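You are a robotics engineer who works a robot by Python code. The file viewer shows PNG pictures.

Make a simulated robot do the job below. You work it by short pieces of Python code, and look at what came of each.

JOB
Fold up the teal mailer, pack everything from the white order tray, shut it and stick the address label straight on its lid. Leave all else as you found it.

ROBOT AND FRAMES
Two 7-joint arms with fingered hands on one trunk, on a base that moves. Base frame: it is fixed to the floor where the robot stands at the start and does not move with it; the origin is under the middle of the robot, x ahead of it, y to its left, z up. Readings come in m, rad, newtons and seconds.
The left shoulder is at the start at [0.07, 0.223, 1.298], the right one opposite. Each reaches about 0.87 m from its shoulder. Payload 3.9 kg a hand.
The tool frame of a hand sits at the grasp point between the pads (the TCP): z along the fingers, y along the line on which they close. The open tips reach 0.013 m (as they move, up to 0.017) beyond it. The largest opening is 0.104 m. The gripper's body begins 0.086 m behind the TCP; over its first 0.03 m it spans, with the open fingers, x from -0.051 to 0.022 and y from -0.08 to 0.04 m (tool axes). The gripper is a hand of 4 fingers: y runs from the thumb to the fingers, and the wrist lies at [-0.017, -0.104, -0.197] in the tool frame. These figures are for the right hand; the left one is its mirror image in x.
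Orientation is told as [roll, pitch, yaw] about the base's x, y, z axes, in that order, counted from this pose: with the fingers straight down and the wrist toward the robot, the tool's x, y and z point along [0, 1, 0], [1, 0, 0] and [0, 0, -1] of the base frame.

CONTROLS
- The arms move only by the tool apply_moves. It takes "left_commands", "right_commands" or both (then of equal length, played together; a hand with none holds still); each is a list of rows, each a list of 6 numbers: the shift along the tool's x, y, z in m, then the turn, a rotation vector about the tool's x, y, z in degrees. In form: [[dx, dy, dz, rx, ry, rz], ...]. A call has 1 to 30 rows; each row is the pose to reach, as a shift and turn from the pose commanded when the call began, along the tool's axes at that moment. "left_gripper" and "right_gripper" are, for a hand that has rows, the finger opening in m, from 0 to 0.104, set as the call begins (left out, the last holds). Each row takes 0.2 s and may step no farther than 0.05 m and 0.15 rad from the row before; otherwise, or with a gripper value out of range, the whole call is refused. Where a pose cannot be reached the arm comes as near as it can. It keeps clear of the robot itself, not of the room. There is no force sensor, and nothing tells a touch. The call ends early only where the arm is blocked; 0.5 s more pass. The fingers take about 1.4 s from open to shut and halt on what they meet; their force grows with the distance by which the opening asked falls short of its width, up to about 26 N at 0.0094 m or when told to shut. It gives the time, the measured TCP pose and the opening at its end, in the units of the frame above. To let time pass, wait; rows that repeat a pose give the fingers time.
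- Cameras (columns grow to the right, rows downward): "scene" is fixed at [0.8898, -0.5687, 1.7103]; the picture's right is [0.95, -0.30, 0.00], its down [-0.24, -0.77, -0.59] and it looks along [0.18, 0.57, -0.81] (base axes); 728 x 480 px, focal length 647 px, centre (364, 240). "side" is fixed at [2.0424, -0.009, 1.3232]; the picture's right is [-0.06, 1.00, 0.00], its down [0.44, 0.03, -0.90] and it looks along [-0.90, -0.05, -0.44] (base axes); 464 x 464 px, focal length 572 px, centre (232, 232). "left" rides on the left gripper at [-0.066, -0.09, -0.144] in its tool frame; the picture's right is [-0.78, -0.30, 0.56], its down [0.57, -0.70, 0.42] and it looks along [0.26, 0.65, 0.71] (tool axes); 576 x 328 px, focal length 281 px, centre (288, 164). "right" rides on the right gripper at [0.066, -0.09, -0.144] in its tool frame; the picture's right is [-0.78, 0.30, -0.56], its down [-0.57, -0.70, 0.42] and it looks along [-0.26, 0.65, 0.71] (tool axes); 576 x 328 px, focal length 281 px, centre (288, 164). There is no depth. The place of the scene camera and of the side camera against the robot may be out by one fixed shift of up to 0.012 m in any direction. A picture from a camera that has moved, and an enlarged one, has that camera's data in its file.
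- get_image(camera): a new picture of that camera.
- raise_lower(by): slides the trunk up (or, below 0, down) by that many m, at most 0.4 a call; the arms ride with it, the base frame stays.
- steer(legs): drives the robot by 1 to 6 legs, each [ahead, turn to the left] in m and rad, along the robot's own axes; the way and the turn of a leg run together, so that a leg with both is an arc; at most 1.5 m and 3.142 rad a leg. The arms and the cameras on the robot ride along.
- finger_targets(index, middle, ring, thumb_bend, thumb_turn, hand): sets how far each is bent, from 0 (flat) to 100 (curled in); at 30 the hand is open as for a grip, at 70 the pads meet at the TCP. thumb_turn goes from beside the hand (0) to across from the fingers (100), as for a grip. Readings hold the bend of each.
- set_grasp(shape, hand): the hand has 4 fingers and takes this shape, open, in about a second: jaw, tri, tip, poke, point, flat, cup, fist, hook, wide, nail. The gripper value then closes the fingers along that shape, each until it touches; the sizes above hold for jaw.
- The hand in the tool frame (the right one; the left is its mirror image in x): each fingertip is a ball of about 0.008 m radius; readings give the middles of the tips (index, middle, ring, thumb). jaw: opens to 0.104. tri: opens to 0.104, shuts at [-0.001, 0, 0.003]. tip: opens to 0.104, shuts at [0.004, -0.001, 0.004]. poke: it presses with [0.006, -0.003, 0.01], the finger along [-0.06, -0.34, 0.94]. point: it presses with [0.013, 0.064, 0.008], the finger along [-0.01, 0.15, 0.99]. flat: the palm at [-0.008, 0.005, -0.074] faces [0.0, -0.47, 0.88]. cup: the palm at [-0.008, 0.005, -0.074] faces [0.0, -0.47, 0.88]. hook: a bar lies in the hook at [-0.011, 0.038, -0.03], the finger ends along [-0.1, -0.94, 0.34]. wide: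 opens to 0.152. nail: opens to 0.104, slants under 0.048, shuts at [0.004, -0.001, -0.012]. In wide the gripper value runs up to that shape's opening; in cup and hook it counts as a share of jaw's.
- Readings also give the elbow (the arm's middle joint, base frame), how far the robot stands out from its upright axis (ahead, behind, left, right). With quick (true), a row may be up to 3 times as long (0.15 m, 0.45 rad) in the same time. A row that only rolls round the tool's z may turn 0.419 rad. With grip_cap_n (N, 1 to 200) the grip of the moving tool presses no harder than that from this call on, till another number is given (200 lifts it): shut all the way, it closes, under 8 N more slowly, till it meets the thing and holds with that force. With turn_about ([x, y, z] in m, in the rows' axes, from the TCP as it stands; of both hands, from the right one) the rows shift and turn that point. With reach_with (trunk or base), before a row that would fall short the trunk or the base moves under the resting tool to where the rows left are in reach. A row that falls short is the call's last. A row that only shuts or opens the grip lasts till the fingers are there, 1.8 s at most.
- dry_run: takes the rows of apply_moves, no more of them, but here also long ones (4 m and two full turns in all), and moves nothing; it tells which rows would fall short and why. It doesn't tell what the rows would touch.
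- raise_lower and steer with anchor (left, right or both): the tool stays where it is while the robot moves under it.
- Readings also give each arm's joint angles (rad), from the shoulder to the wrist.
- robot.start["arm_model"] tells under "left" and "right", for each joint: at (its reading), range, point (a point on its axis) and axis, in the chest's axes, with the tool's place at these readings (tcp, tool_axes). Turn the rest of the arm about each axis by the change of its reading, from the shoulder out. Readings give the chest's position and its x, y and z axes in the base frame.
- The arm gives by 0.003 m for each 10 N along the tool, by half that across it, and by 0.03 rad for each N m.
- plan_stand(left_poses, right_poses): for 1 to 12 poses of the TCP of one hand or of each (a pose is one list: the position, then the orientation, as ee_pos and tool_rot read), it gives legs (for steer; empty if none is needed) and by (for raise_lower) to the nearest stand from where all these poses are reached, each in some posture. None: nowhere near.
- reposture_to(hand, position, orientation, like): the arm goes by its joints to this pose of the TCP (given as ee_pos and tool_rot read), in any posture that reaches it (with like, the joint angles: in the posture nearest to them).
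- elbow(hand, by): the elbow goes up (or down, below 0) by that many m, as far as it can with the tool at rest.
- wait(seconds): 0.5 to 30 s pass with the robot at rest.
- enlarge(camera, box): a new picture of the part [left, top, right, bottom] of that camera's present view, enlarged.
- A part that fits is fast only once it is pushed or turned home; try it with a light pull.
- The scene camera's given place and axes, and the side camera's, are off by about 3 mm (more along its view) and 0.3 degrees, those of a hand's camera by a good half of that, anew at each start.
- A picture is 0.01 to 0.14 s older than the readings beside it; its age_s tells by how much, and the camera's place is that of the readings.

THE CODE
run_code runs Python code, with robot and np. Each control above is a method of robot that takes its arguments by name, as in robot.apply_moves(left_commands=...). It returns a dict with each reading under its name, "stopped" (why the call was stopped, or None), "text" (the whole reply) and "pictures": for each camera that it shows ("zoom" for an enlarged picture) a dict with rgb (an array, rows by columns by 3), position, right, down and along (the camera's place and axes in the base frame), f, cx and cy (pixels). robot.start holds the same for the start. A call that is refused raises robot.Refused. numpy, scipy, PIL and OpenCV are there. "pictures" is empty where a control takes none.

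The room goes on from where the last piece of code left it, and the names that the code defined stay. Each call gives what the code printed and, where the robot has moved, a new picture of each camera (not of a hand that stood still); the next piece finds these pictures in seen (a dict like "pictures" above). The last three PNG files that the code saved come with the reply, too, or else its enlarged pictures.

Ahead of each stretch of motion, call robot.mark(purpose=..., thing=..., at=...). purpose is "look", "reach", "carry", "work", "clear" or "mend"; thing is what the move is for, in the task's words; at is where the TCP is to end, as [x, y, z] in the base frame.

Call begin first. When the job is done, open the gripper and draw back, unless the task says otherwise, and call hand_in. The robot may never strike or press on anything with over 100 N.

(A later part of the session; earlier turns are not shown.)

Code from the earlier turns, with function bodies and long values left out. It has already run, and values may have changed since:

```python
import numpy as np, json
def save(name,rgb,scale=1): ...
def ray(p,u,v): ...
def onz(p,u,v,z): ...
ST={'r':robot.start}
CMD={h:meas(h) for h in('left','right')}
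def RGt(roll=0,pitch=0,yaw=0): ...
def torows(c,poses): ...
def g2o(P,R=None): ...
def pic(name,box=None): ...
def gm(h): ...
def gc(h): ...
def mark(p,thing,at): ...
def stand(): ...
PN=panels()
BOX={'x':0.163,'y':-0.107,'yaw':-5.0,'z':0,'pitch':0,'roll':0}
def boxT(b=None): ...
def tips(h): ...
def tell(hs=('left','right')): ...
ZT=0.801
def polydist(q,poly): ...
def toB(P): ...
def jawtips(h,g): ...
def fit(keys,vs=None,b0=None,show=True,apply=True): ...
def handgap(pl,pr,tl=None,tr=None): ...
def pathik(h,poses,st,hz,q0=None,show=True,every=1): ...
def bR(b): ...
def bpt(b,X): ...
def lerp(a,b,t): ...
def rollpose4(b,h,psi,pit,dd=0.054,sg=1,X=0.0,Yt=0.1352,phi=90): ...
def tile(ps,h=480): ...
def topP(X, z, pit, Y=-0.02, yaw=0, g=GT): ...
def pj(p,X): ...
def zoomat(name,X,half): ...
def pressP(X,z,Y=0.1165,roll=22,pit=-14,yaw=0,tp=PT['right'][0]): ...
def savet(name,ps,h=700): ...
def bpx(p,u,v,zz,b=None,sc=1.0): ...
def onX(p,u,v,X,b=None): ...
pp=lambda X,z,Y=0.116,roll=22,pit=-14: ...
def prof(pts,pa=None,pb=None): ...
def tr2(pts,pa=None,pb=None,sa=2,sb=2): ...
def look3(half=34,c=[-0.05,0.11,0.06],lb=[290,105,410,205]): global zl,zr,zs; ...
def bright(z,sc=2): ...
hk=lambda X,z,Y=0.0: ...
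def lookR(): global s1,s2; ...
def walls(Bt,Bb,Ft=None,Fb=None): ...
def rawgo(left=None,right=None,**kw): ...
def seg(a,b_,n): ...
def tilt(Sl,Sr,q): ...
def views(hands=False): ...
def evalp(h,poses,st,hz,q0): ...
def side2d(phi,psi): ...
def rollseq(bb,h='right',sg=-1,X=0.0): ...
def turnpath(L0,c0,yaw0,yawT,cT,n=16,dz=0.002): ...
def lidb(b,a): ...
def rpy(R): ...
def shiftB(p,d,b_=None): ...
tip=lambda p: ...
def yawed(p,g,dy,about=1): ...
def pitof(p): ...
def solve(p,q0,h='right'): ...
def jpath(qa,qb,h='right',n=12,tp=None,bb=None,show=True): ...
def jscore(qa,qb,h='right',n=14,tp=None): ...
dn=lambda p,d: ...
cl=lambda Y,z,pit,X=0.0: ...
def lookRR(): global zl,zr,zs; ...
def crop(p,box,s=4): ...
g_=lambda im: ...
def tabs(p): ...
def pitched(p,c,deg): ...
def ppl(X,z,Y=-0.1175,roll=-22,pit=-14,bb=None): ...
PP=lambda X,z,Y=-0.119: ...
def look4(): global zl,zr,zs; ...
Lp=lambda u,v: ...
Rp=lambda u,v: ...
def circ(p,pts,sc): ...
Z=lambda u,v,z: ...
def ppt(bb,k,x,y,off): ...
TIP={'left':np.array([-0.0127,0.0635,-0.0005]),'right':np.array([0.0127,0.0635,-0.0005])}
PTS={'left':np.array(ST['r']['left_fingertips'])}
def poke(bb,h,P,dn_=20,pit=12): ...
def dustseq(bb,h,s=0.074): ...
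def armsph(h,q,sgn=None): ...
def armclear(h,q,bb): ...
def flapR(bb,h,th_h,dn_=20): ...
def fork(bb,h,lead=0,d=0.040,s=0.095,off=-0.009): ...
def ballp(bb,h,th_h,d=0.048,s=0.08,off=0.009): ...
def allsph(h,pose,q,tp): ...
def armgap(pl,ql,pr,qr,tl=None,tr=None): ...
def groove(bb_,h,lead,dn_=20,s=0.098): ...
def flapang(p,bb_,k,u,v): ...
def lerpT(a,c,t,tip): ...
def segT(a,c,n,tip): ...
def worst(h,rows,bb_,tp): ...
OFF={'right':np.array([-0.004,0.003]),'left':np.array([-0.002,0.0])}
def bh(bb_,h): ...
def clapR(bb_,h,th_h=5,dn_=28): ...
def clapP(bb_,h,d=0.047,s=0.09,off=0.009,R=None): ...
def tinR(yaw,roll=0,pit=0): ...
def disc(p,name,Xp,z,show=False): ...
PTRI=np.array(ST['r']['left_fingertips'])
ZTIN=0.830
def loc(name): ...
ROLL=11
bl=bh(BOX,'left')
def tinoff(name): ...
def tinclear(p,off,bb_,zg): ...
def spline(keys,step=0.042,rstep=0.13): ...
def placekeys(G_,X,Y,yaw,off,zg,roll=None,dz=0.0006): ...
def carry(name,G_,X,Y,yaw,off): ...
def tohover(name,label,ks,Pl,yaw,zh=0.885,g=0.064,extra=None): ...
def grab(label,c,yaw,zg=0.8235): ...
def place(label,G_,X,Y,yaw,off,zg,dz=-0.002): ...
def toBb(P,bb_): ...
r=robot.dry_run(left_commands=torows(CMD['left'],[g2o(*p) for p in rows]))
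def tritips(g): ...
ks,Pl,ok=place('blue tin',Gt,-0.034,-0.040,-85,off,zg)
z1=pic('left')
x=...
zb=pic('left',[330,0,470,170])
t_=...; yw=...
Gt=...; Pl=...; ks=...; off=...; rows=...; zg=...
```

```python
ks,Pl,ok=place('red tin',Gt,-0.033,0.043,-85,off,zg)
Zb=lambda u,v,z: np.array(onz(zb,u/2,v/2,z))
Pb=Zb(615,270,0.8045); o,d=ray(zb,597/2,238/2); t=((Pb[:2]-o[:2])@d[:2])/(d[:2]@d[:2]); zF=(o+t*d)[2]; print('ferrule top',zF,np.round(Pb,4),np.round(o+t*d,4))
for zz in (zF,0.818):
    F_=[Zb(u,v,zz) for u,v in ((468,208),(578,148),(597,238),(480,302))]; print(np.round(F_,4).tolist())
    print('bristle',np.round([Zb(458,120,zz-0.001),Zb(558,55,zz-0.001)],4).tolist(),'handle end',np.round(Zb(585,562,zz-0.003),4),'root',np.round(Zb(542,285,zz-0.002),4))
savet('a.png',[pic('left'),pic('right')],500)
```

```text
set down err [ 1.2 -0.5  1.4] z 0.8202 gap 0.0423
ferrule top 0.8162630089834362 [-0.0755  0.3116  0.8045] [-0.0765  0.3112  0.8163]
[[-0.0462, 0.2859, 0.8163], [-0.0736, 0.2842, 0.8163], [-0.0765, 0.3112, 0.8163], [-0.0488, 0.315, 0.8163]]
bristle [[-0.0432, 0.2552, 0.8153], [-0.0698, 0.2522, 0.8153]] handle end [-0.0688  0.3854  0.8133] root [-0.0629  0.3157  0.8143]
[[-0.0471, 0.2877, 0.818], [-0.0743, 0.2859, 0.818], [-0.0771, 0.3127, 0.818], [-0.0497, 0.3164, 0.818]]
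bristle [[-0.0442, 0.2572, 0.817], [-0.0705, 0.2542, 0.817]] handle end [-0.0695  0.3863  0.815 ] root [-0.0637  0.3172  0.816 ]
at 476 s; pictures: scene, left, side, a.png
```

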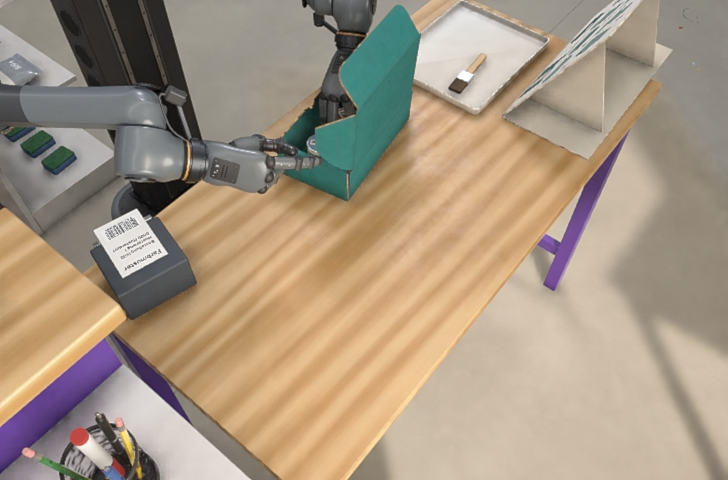

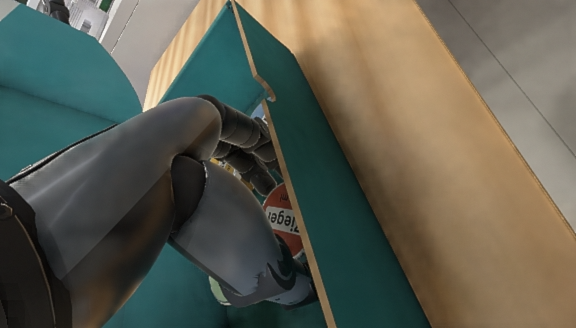

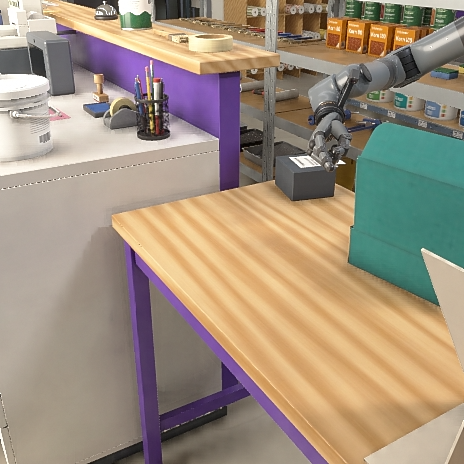

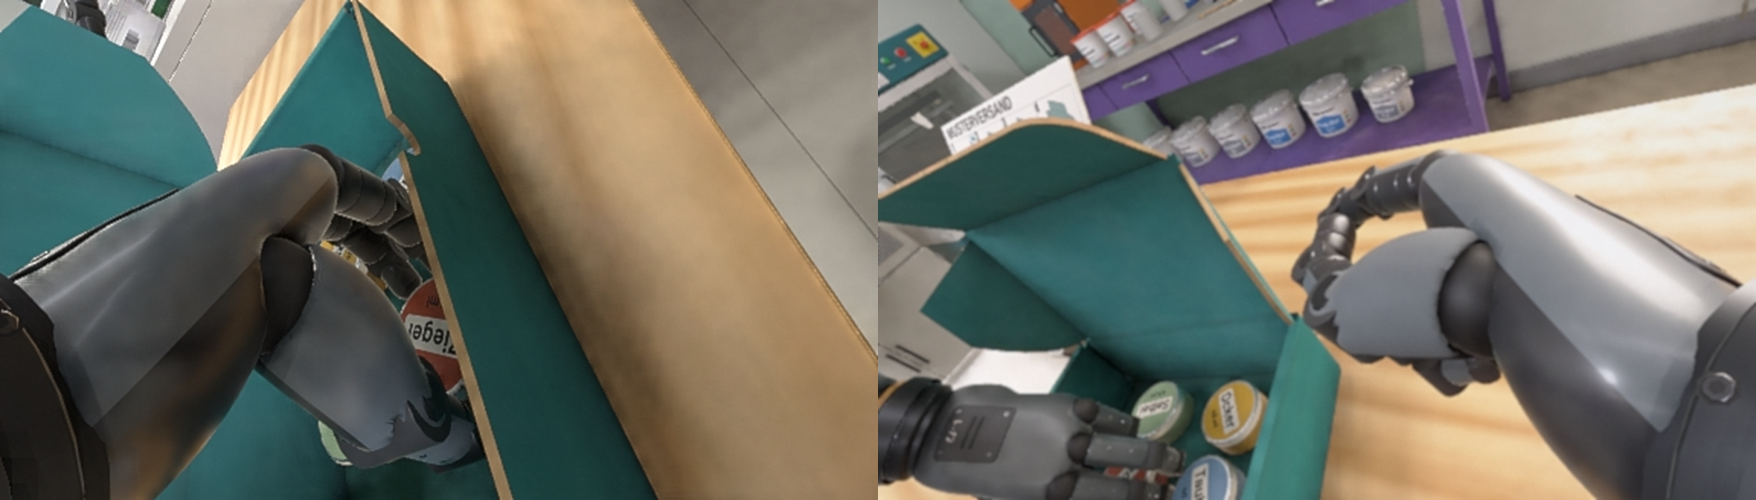

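```python
cB=np.array([-0.0612,0.298]); RB=RGt(0,0,5.3)
HvB=(np.r_[cB,0.868],RB)
up=(Pl[0]+np.array([0,0,0.035]),Pl[1]); up2=(Pl[0]+np.array([0,0.003,0.094]),Pl[1])
via=(bpt(bl,[-0.062,0.165,0.12]),lerp(Pl,HvB,0.45)[1]); via2=(bpt(bl,[-0.005,0.265,0.11]),lerp(Pl,HvB,0.8)[1])
rows=spline([gc('left'),up,up2,via,via2,HvB])
w_=worst('left',rows,bl,tritips(0.055)); o=pathik('left',rows,stand(),1.214,show=False); print(w_); print([armclear('left',q,bl)[2] for q,e,m in o])
t_=robot.dry_run(left_commands=torows(CMD['left'],[g2o(*p) for p in rows]))['text'].split('\n')[0]; print(t_)
if t_.startswith('every') and min(w_[2:])[0]>0.012:
    mark('reach','brush',np.r_[cB,0.817])
    r=rawgo(left=rows[:4]); r=rawgo(left=rows[4:],left_gripper=0.046)
    tell(['left'])
    zb=zoomat('left',np.r_[cB,0.816],70)
    savet('a.png',[circ(zb,[(np.r_[cB,0.8163],0.0004,(255,0,255))],1.6),pic('right')],520)
```

```text
[(0.015, 'iL'), (0.031, 'iL'), (0.036, 'sL'), (0.03, 'sL'), (0.028, 'sL'), (0.035, 'sL'), (0.03, 'sL'), (0.031, 'sL'), (0.028, 'dL'), (0.034, 'dL'), (0.048, 'dL'), (0.066, 'tray'), (0.061, 'tray'), (0.051, 'tray'), (0.037, 'tray'), (0.021, 'tray')]
[0.062, 0.075, 0.084, 0.102, 0.126, 0.15, 0.168, 0.182, 0.189, 0.194, 0.195, 0.193, 0.185, 0.158, 0.123, 0.086]
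every row is in reach
left P [-0.0589  0.2992  0.8656] rpy [-0.2  0.1  4.7] err mm [ 2.3  1.2 -2.4] gap 0.0457 bend [52.0, 52.0, 95.0, 53.0, 100.0] q [ 0.4   1.04 -0.62  1.74  0.64 -0.98  0.8 ] elb [-0.49  0.42  1.08]
t 480.3 chest z 1.216
at 480 s; pictures: scene, left, side, a.png
```

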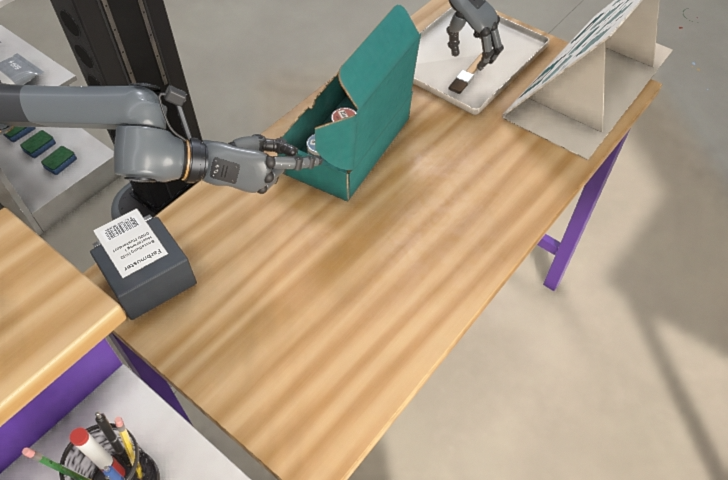

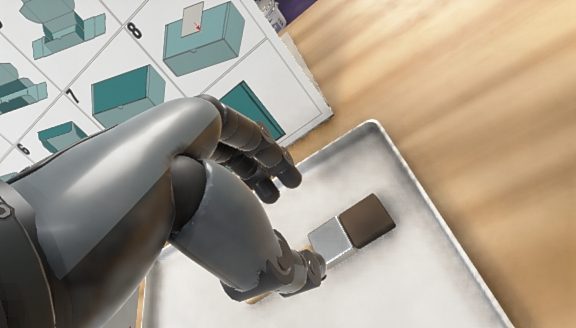

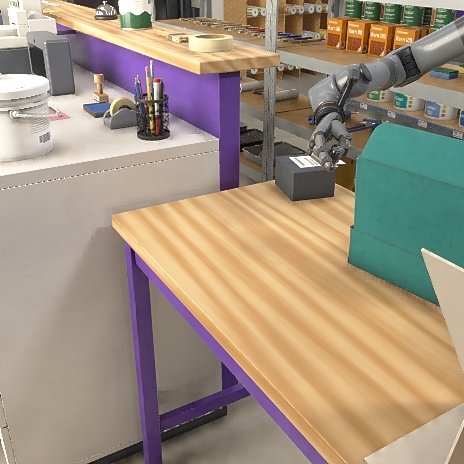

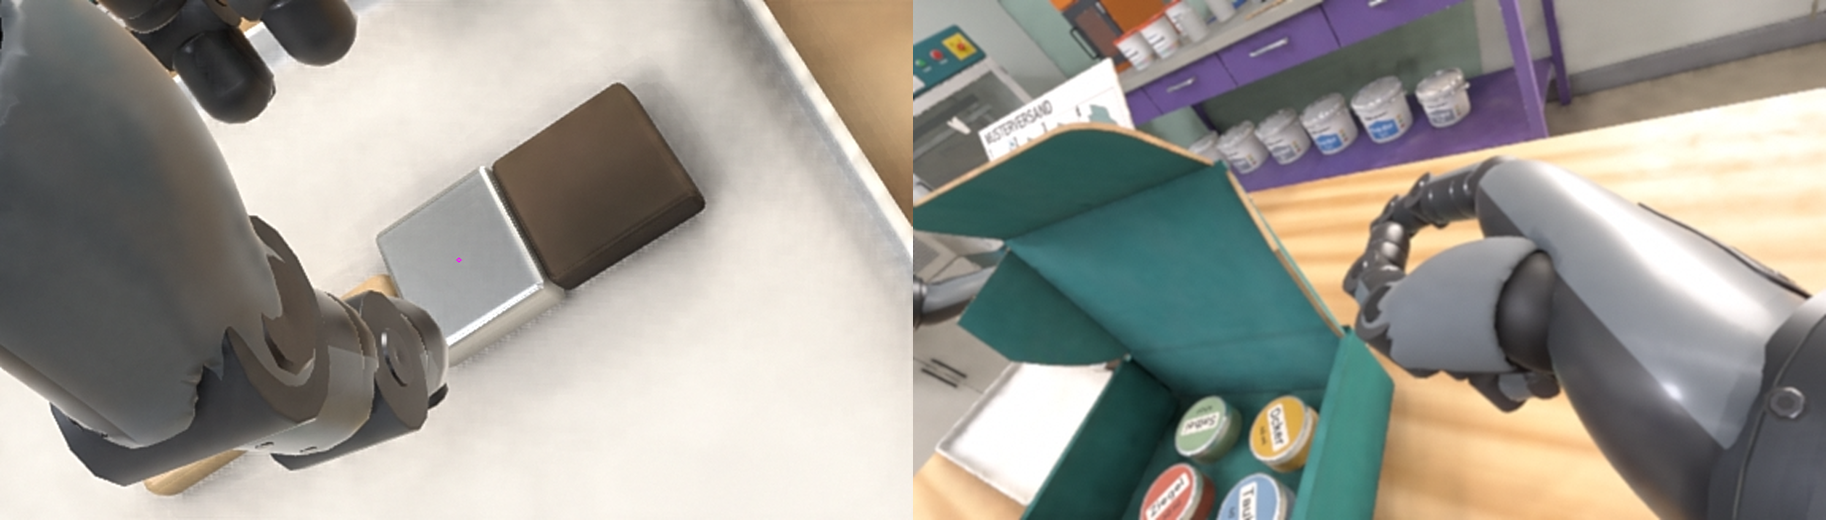

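```python
GB=(np.array([cB[0]-0.0018,cB[1]-0.0015,0.8172]),RGt(0,0,5.7))
r=rawgo(left=seg(gc('left'),(GB[0]+np.array([0,0,0.012]),GB[1]),2)+[GB])
r=rawgo(left=[GB],left_gripper=0.0,grip_cap_n=10)
tell(['left']); print(np.round(tips('left'),4))
zgB=gm('left')[0][2]
RP=bR(bl)@RGt(0,0,0); PB=(bpt(bl,[-0.005,-0.020,zgB-ZT+0.0262]),RP)
keysB=[GB,(GB[0]+np.array([-0.004,0,0.05]),GB[1]),(bpt(bl,[-0.015,0.255,0.103]),RGt(0,0,6.5)),(bpt(bl,[-0.05,0.165,0.113]),RGt(0,0,8)),(bpt(bl,[-0.035,0.07,0.113]),RP),(bpt(bl,[-0.010,-0.016,0.108]),RP),(PB[0]+np.array([0,0,0.035]),RP),(PB[0]+np.array([0,0,0.010]),RP)]
rowsB=spline(keysB)+[PB]
def brushclear(p,bb_):
    X=np.array([p[0]+p[1]@np.array([a,c,0.011]) for a in np.linspace(-0.047,0.09,12) for c in (-0.014,0.014)]); Tm=boxT(bb_)
    ds={k:polydist((X-Tm[k][:3,3])@Tm[k][:3,:3],PN[k][2])-0.002 for k in PN if k!='base'}; k=min(ds,key=lambda k:ds[k].min()); return round(float(ds[k].min()),3),k
o=pathik('left',rowsB,stand(),1.214,show=False)
for p,(q,e,m) in zip(rowsB,o): print(np.round(toB(p[0]),3),worst('left',[p],bl,None),brushclear(p,bl),armclear('left',q,bl),handgap(p,gm('right'))[0])
print(robot.dry_run(left_commands=torows(CMD['left'],[g2o(*p) for p in rowsB]))['text'].split('\n')[0])
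save('a.png',zoomat('left',np.r_[cB,0.816],80)['rgb'],1.6)
```

```text
left P [-0.0591  0.296   0.8165] rpy [-0.3  0.3  5.4] err mm [ 3.9 -0.5 -0.7] gap 0.0334 bend [58.0, 58.0, 95.0, 56.0, 100.0] q [ 0.39  0.98 -0.69  1.64  0.56 -0.9   0.83] elb [-0.49  0.41  1.06]
t 482.0 chest z 1.2146
[[-0.0346  0.2895  0.8129]
 [-0.0371  0.3093  0.8122]
 [-0.069   0.3257  0.8705]
 [-0.0857  0.2933  0.8135]]
[0.114 0.285 0.058] [(0.012, 'tray')] (0.116, 'eBL') ('dL', 1, 0.088) 0.395
[0.1   0.285 0.077] [(0.031, 'tray')] (0.113, 'dL') ('dL', 1, 0.102) 0.399
[0.06  0.28  0.088] [(0.042, 'tray')] (0.097, 'dL') ('dL', 1, 0.131) 0.403
[0.013 0.271 0.097] [(0.051, 'tray')] (0.085, 'dL') ('dL', 0, 0.164) 0.408
[-0.019  0.256  0.103] [(0.057, 'tray')] (0.078, 'dL') ('dL', 0, 0.177) 0.406
[-0.035  0.227  0.108] [(0.054, 'dL')] (0.058, 'oL') ('dL', 0, 0.176) 0.385
[-0.049  0.188  0.112] [(0.029, 'dL')] (0.027, 'sL') ('dL', 0, 0.175) 0.353
[-0.055  0.15   0.113] [(0.021, 'dL')] (0.021, 'sL') ('tuck', 0, 0.172) 0.321
[-0.05   0.113  0.113] [(0.022, 'sL')] (0.021, 'sL') ('tuck', 0, 0.157) 0.283
[-0.04   0.075  0.113] [(0.027, 'F')] (0.021, 'sL') ('tuck', 0, 0.143) 0.245
[-0.03   0.032  0.112] [(0.031, 'F')] (0.02, 'sL') ('tuck', 0, 0.133) 0.201
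[-0.018 -0.007  0.11 ] [(0.036, 'lid')] (0.034, 'iL') ('tuck', 0, 0.122) 0.161
[-0.01  -0.019  0.092] [(0.026, 'lid')] (0.039, 'iL') ('tuck', 0, 0.11) 0.147
[-0.009 -0.02   0.052] [(0.021, 'lid')] (0.04, 'iL') ('tuck', 0, 0.11) 0.14
[-0.009 -0.02   0.042] [(0.019, 'F')] (0.04, 'iL') ('F', 1, 0.104) 0.14
every row is in reach
at 482 s; pictures: scene, left, side, a.png
```

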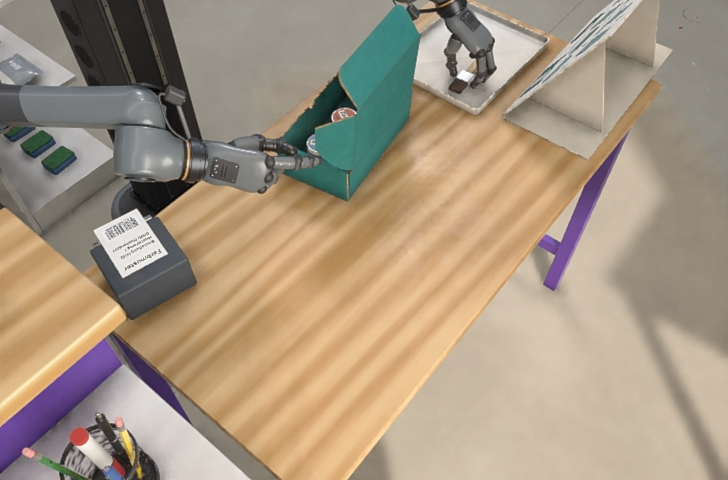

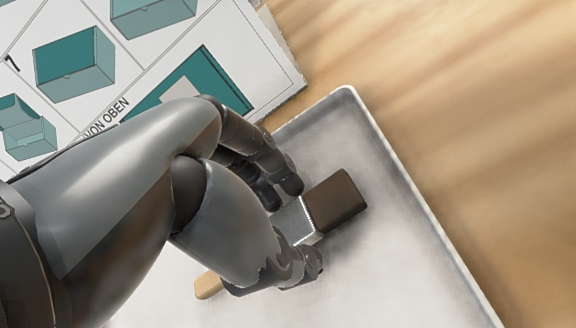

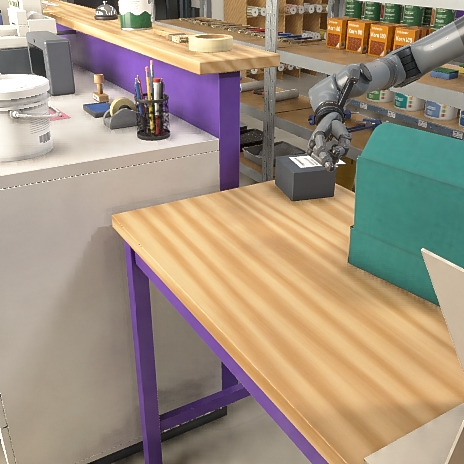

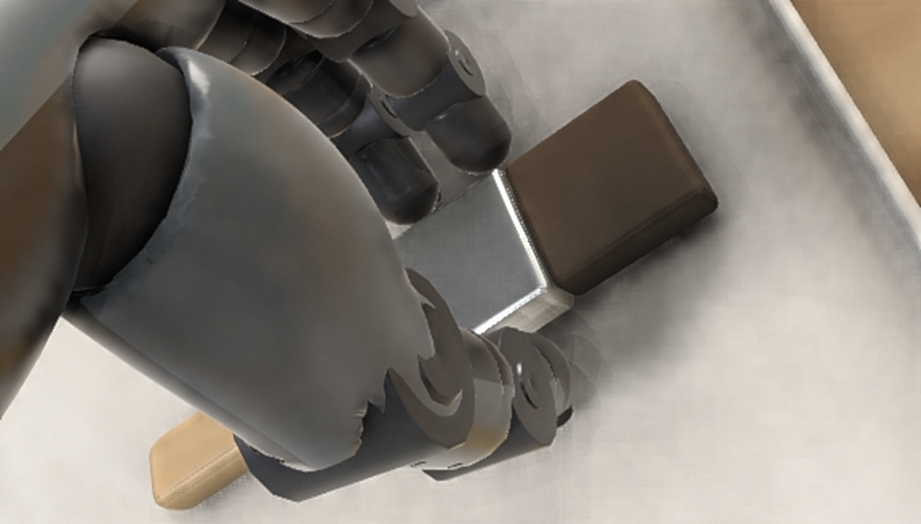

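```python
GB=(GB[0]+np.array([-0.001,0,0.0022]),GB[1])
r=rawgo(left=[GB,GB],left_gripper=0.0,grip_cap_n=14)
tell(['left']); print(np.round(tips('left'),4))
save('a.png',zoomat('left',np.r_[cB,0.816],80)['rgb'],1.6)
```

```text
left P [-0.06    0.2968  0.8186] rpy [-0.3  0.3  5.4] err mm [ 4.   0.3 -0.8] gap 0.023 bend [62.0, 62.0, 100.0, 60.0, 100.0] q [ 0.38  0.98 -0.68  1.65  0.56 -0.9   0.83] elb [-0.5   0.41  1.07]
t 483.6 chest z 1.2148
[[-0.0414  0.2906  0.8155]
 [-0.0428  0.3091  0.8143]
 [-0.0683  0.3263  0.8814]
 [-0.0829  0.2949  0.8158]]
at 484 s; pictures: scene, left, side, a.png
```

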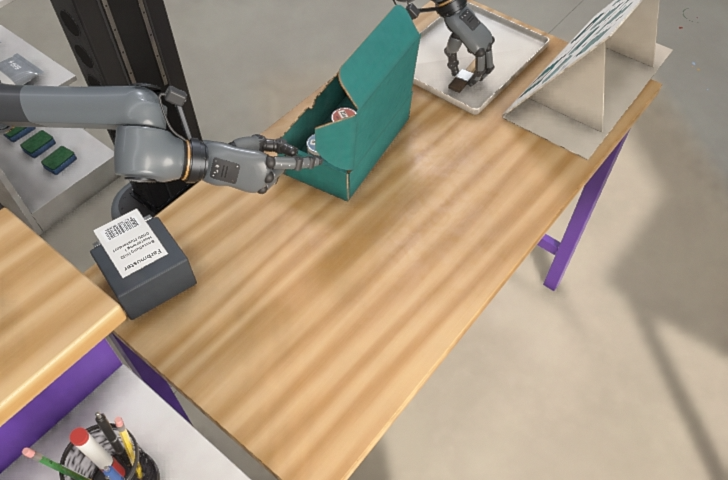

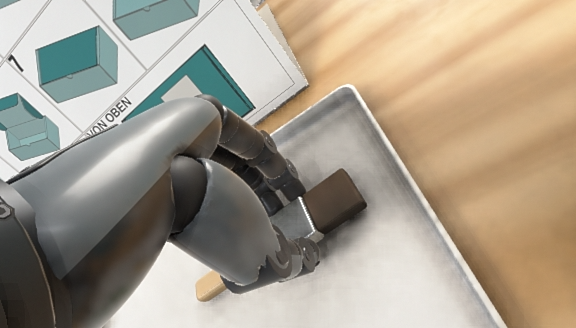

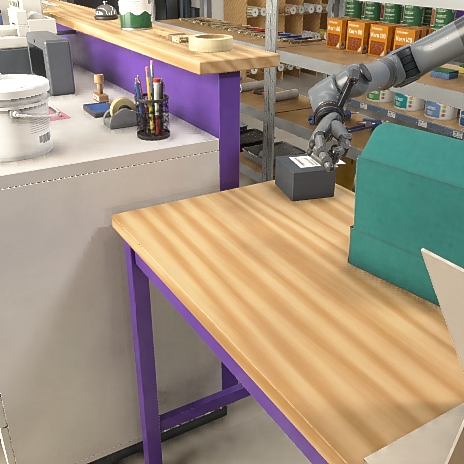

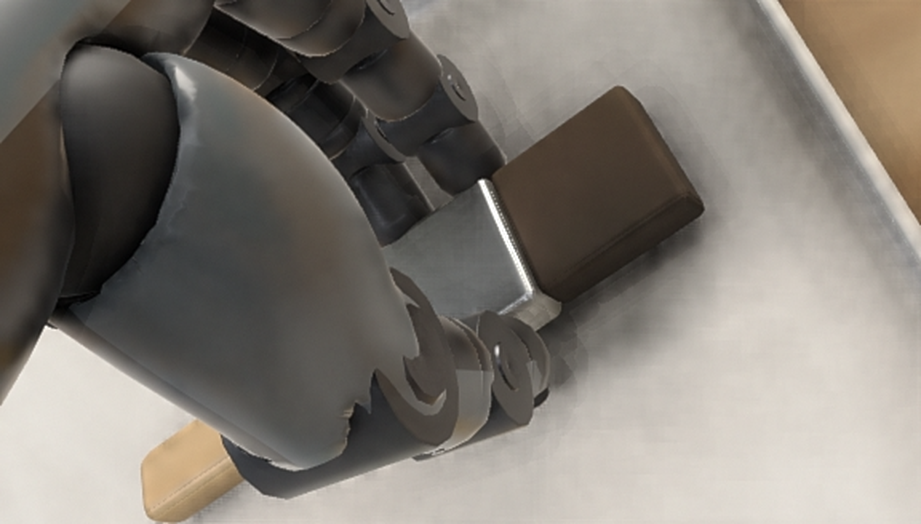

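```python
import inspect
print(BOX); print(OFF); print(GB); print(PB)
tell()
```

```text
{'x': np.float64(-0.1306823085895971), 'y': np.float64(-0.0032385534828221984), 'yaw': np.float64(9.557327120863658), 'z': 0, 'pitch': 0, 'roll': 0, 'F': 87, 'B': np.float64(86.84916973591142), 'lid': np.float64(-2.023098365748124), 'tuck': 41, 'eFL': 90, 'eBL': 90, 'oL': 90, 'sL': 90, 'iL': 90, 'dL': 55, 'eFR': 90, 'eBR': 90, 'oR': 90, 'sR': 90, 'iR': 90, 'dR': np.float64(49.70555011318465)}
{'right': array([-0.003,  0.   ]), 'left': array([-0.004,  0.   ])}
(array([-0.064 ,  0.2965,  0.8194]), array([[-0.0993,  0.9951,  0.    ],
       [ 0.9951,  0.0993,  0.    ],
       [ 0.    ,  0.    , -1.    ]]))
(array([-0.1362, -0.0242,  0.8427]), array([[-0.1676,  0.9859,  0.    ],
       [ 0.9859,  0.1676,  0.    ],
       [ 0.    ,  0.    , -1.    ]]))
left P [-0.06    0.2968  0.8186] rpy [-0.3  0.3  5.4] err mm [ 4.   0.3 -0.8] gap 0.023 bend [62.0, 62.0, 100.0, 60.0, 100.0] q [ 0.38  0.98 -0.68  1.65  0.56 -0.9   0.83] elb [-0.5   0.41  1.07]
right P [-0.1041 -0.1951  0.9611] rpy [61.6  3.2  4.3] err mm [ 2.4 -0.5 -0.2] gap 0.0 bend [29.0, 100.0, 100.0, 99.0, 87.0] q [ 0.23  1.   -0.34  1.9   1.67 -0.67  0.58] elb [-0.52 -0.49  1.07]
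t 483.6 chest z 1.2148
at 484 s; pictures: none, as the robot has not moved
```

```python
for k in keysB: print(np.round(k[0],4), np.degrees(rpy(k[1])).round(1))
print(len(rowsB))
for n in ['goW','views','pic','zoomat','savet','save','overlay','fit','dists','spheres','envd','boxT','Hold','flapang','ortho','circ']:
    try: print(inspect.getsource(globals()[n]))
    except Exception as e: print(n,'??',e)
print(PTS, TIP, PTRI)
print(ST['r']['left_fingertips'])
```

```text
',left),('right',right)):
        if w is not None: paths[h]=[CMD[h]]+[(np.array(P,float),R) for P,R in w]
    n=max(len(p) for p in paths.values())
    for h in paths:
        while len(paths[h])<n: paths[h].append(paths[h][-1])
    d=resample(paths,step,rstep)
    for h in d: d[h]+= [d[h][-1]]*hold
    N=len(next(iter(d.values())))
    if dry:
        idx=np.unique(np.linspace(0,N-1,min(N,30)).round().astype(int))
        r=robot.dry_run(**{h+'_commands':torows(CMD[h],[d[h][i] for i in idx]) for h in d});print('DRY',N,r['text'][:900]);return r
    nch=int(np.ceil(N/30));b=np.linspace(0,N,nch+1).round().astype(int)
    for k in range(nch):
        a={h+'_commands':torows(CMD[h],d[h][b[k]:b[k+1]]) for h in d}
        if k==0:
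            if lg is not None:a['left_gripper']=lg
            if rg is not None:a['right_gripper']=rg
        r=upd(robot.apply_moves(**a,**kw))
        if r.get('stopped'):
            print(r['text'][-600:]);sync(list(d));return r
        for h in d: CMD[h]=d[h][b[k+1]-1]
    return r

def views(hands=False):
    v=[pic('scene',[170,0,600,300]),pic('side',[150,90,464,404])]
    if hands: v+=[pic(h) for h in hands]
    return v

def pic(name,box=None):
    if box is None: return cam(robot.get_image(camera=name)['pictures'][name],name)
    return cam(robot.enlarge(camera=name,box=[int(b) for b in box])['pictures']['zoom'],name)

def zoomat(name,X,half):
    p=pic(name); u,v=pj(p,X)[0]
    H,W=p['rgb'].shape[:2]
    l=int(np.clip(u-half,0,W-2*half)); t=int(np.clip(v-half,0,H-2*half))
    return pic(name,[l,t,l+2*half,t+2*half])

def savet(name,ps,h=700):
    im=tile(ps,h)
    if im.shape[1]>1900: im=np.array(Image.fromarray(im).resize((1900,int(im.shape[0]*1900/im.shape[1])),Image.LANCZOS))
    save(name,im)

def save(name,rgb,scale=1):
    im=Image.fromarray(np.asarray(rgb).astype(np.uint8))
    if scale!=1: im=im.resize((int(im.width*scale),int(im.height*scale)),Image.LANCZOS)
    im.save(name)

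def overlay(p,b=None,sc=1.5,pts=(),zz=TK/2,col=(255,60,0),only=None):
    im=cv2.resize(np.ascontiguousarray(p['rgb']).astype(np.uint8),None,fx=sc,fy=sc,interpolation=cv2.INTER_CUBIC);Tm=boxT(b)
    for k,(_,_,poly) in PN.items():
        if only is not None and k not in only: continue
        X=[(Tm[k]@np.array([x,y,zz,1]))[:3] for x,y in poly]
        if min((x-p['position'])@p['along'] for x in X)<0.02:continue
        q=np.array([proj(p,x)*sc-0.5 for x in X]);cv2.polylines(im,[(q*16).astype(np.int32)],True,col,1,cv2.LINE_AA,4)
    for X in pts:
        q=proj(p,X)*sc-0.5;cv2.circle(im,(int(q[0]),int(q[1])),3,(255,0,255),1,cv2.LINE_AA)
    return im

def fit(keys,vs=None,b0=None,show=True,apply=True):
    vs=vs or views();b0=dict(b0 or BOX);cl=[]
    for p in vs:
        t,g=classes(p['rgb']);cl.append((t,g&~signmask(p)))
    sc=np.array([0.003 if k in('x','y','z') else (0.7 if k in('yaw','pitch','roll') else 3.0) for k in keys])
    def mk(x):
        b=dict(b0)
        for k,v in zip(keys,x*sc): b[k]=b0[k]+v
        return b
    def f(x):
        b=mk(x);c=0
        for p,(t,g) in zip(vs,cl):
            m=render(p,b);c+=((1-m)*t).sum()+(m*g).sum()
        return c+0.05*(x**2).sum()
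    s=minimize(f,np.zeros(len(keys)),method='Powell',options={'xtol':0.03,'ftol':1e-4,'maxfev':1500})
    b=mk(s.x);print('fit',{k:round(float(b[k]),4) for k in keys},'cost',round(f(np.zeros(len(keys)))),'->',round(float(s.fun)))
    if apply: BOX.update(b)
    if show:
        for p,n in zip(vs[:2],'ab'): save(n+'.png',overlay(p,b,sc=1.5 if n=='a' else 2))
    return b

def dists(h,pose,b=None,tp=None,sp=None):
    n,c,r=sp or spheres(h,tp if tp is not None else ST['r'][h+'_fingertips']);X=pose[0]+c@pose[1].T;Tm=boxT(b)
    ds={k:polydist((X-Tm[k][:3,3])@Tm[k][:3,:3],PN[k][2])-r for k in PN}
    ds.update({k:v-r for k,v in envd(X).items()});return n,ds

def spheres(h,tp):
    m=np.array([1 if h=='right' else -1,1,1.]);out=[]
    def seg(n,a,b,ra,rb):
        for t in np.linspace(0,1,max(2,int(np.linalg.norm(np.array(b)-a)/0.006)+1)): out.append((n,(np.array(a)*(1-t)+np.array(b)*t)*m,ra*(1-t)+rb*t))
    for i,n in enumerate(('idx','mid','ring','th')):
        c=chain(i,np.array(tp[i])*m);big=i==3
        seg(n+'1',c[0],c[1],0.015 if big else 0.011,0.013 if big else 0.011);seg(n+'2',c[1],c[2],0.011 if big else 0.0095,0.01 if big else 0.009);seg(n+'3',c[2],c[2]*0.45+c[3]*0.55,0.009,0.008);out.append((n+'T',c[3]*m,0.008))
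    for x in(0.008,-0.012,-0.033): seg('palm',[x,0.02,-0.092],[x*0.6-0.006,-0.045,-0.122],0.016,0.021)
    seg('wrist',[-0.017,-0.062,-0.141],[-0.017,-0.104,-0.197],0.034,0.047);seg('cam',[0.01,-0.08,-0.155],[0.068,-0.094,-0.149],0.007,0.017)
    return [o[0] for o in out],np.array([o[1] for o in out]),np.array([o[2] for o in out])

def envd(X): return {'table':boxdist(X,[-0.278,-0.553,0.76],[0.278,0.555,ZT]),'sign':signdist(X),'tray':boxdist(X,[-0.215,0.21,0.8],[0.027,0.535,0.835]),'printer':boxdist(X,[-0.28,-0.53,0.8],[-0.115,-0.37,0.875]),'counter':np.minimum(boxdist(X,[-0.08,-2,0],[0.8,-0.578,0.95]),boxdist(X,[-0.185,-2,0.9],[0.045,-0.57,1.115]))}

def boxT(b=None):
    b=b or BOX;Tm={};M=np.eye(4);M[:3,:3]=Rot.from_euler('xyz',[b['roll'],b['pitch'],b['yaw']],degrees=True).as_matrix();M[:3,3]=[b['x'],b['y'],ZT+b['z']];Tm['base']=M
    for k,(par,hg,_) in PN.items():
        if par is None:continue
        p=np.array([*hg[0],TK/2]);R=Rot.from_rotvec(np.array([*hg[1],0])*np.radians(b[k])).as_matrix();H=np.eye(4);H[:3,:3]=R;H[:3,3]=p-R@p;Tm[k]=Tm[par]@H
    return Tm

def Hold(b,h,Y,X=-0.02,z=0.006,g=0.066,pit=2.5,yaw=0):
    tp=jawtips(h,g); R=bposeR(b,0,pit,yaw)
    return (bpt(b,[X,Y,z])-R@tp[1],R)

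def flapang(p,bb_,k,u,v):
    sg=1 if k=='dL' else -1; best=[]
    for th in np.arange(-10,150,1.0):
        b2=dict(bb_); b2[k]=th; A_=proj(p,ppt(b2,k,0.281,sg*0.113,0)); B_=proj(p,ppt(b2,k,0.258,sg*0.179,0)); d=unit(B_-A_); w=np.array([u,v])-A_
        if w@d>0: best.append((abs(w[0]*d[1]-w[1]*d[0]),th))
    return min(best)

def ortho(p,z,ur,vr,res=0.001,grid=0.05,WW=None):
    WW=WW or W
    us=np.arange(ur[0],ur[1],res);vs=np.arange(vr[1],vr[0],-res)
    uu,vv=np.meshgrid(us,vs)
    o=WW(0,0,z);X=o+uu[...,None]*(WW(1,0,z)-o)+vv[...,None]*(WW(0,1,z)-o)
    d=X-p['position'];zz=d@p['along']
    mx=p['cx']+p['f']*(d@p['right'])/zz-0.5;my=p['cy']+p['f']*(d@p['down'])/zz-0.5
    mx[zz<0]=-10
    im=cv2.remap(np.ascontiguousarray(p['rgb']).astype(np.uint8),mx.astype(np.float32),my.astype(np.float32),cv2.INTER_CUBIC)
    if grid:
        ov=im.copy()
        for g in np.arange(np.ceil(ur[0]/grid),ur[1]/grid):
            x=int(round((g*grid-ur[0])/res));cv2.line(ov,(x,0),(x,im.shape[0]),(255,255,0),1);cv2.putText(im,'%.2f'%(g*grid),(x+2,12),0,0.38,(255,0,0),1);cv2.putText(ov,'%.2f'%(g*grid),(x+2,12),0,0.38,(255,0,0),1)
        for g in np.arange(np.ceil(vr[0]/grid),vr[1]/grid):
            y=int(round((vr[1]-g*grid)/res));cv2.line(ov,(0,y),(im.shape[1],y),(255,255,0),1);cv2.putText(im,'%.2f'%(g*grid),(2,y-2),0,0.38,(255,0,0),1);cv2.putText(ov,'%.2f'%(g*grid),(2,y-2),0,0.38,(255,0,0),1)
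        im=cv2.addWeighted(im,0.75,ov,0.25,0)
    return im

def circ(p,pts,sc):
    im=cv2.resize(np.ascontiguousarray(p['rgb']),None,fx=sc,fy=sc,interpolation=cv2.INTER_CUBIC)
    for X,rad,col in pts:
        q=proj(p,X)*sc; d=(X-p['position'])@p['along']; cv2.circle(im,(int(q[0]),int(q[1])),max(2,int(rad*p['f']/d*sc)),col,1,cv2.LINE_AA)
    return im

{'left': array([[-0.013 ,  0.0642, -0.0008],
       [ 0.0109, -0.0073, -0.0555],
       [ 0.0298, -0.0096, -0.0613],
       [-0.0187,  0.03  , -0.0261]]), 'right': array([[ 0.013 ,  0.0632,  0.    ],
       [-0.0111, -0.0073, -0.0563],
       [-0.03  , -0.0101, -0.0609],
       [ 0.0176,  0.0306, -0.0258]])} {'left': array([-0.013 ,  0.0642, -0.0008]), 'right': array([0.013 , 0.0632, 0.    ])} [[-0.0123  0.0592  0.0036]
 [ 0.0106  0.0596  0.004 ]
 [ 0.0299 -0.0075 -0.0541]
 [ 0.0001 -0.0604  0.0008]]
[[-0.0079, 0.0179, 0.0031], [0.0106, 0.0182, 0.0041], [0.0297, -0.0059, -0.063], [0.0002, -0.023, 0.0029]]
at 484 s; pictures: none, as the robot has not moved
```

```python
for k in keysB: print(np.round(k[0],4), np.degrees(rpy(k[1])).round(1))
print(len(rowsB))
vs=views(['left'])
savet('a.png',[vs[0],vs[1]],700)
save('b.png',vs[2]['rgb'],2)
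```

```text
[-0.063   0.2965  0.8172] [0.  0.  5.7]
[-0.067   0.2965  0.8672] [0.  0.  5.7]
[-0.1921  0.2452  0.904 ] [0.  0.  6.5]
[-0.2115  0.1506  0.914 ] [0. 0. 8.]
[-0.1808  0.0595  0.914 ] [0.  0.  9.6]
[-0.1418 -0.0211  0.909 ] [0.  0.  9.6]
[-0.1362 -0.0242  0.8777] [0.  0.  9.6]
[-0.1362 -0.0242  0.8527] [0.  0.  9.6]
15
at 484 s; pictures: a.png, b.png
```

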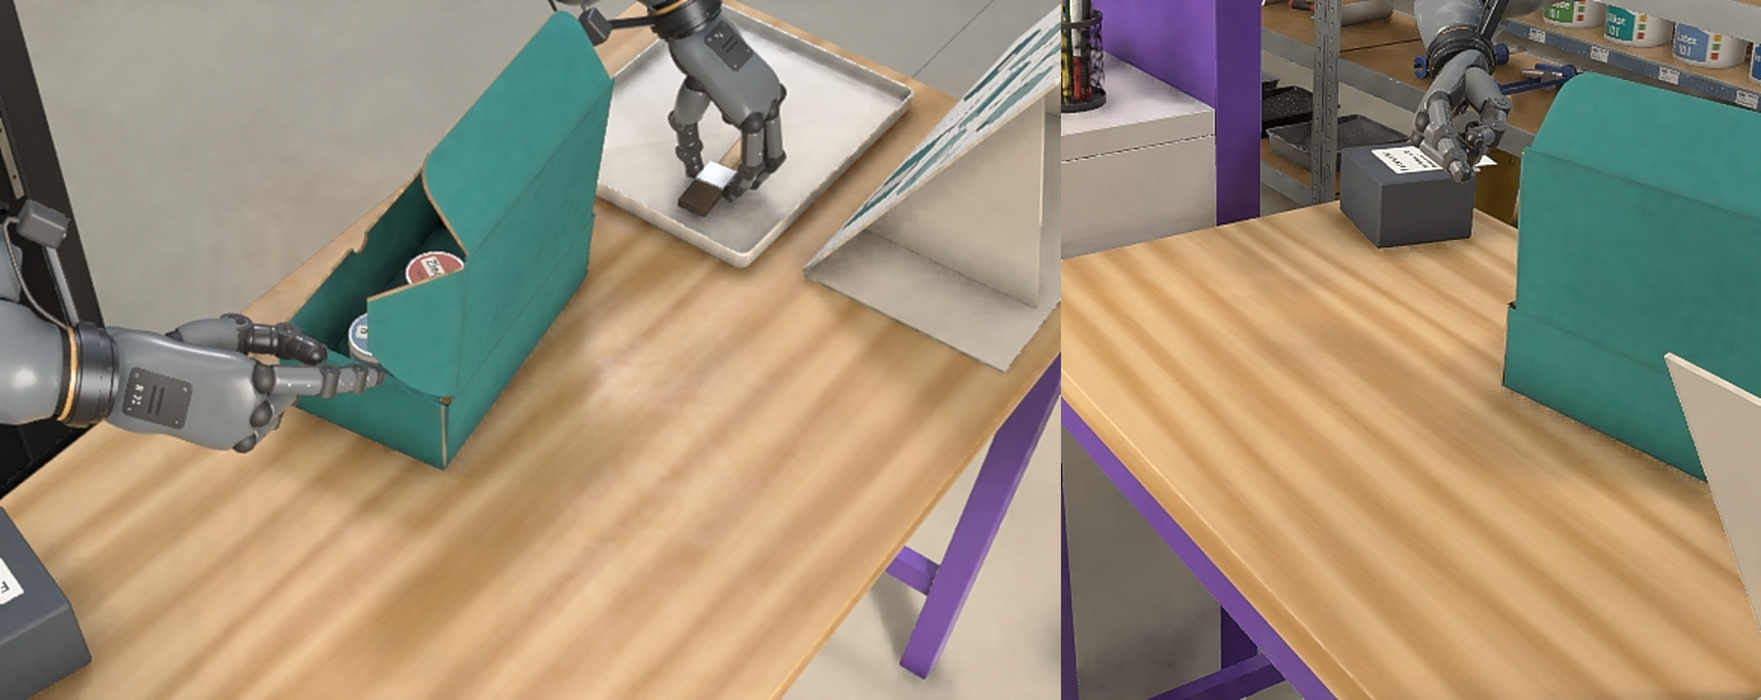

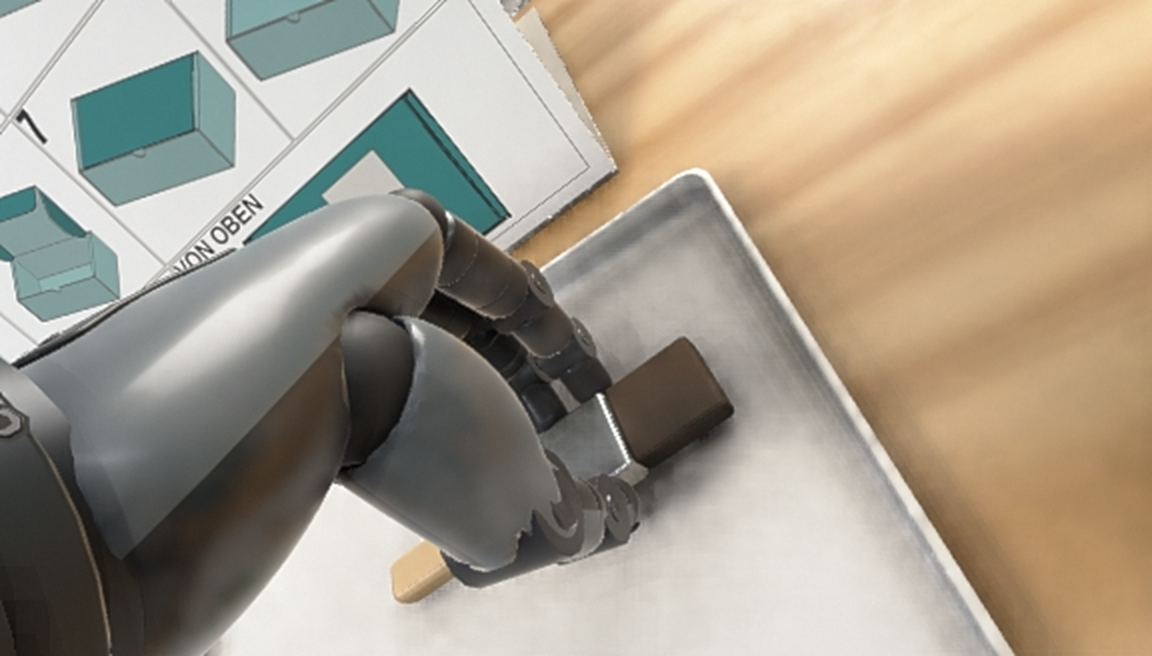

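```python
dz=0.0021
keysB2=[GB]+[(k[0]+[0,0,dz]+([-0.001,0,0] if i==1 else [0,0,0]),k[1]) for i,k in enumerate(keysB) if i>0]
PB2=(PB[0]+[0,0,dz],PB[1])
mark('carry','brush',PB2[0])
up=[(GB[0]+[0,0,z],GB[1]) for z in (0.006,0.016,0.032)]+[keysB2[1]]
r=rawgo(left=up)
tell(['left'])
p=pic('left'); save('b.png',p['rgb'],2)
savet('a.png',[zoomat('scene',gm('left')[0],50)],700)
```

```text
left P [-0.0645  0.2976  0.87  ] rpy [-0.2  0.2  5.4] err mm [3.5 1.1 0.7] gap 0.023 bend [62.0, 62.0, 100.0, 60.0, 100.0] q [ 0.39  1.06 -0.62  1.77  0.63 -0.99  0.83] elb [-0.5   0.42  1.09]
t 484.9 chest z 1.2148
at 485 s; pictures: scene, left, side, b.png, a.png
```

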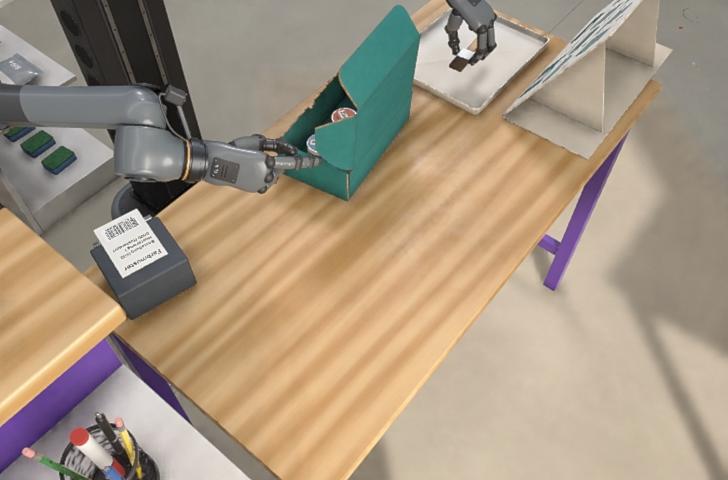

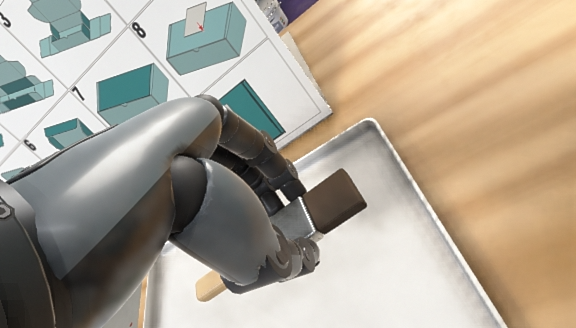

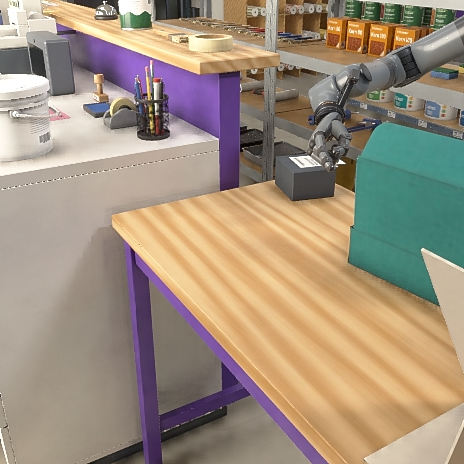

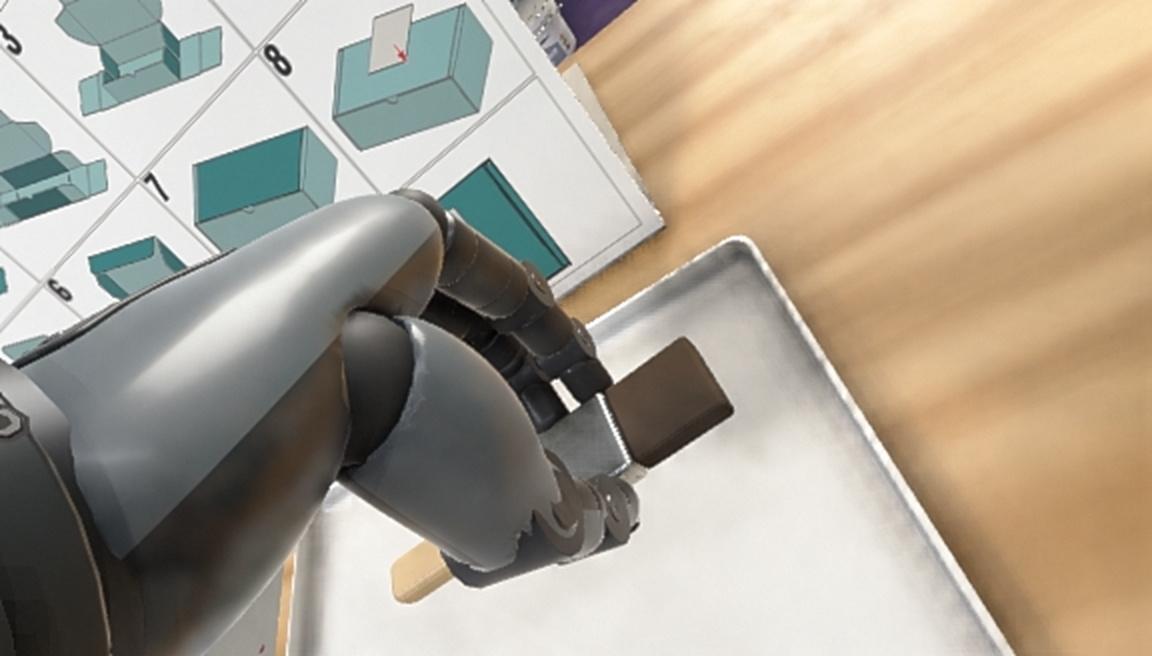

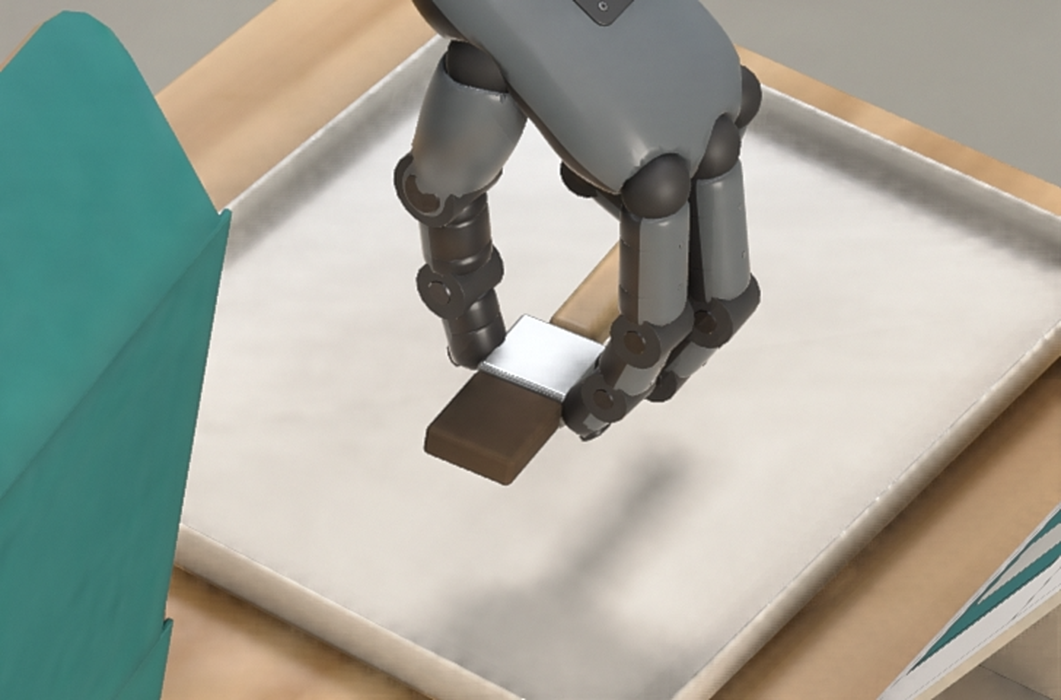

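```python
rowsB2=spline(keysB2[1:])
bl=bh(BOX,'left')
tpl=ST['r']['left_fingertips']
print(worst('left',rowsB2+[PB2],bl,tpl))
print([brushclear(p,bl) for p in rowsB2+[PB2]])
print([handgap(p,gc('right'))[0] for p in rowsB2[-6:]+[PB2]])
r=robot.dry_run(left_commands=torows(CMD['left'],[g2o(*w) for w in rowsB2+[PB2]])); print(r['text'][:300])
```

```text
[(0.035, 'tray'), (0.045, 'tray'), (0.054, 'tray'), (0.06, 'tray'), (0.05, 'dL'), (0.031, 'dL'), (0.023, 'dL'), (0.024, 'sL'), (0.031, 'F'), (0.036, 'F'), (0.039, 'lid'), (0.029, 'lid'), (0.025, 'lid'), (0.023, 'F')]
[(0.107, 'dL'), (0.095, 'dL'), (0.084, 'dL'), (0.075, 'dL'), (0.051, 'oL'), (0.025, 'sL'), (0.023, 'sL'), (0.023, 'sL'), (0.023, 'sL'), (0.022, 'sL'), (0.036, 'iL'), (0.04, 'iL'), (0.04, 'iL'), (0.04, 'iL')]
[0.278, 0.24, 0.197, 0.158, 0.146, 0.139, 0.139]
every row is in reach
left fingertips at the last pose, as now bent (base frame): [[1.15, 0.267, 0.842], [1.164, 0.281, 0.842], [1.16, 0.311, 0.91], [1.126, 0.301, 0.843]]
at 485 s; pictures: scene, side
```

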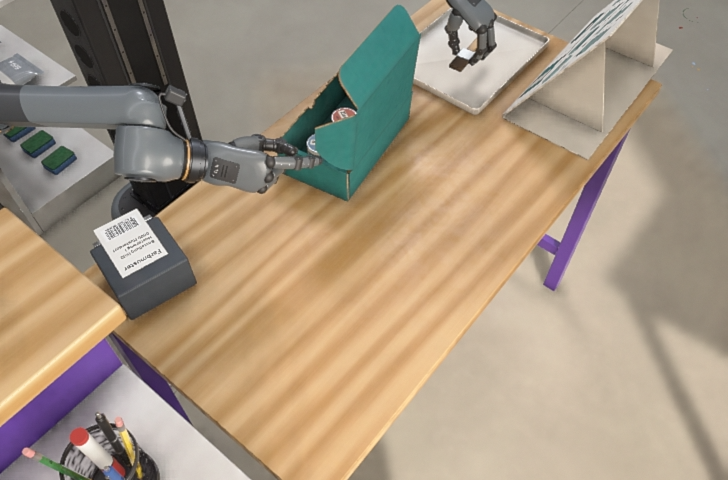

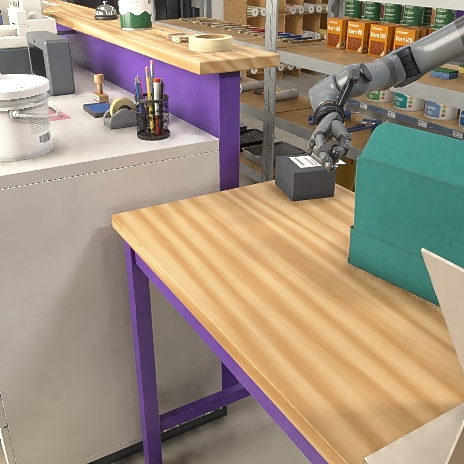

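```python
rows=rowsB2+[(PB2[0]+[0,0,0.004],PB2[1]),(PB2[0]+[0,0,0.0005],PB2[1])]
r=rawgo(left=rows)
tell(['left'])
p=pic('left'); save('b.png',p['rgb'],2)
print(toB(gm('left')[0]))
```

```text
left P [-0.1354 -0.0231  0.8459] rpy [-0.4 -0.1  9.1] err mm [0.8 1.1 0.6] gap 0.0228 bend [62.0, 62.0, 100.0, 60.0, 100.0] q [ 0.65  0.48 -1.1   1.8   0.15 -1.5   1.42] elb [-0.41  0.28  1.01]
t 488.2 chest z 1.215
[-0.0079 -0.0188  0.0449]
at 488 s; pictures: scene, left, side, b.png
```

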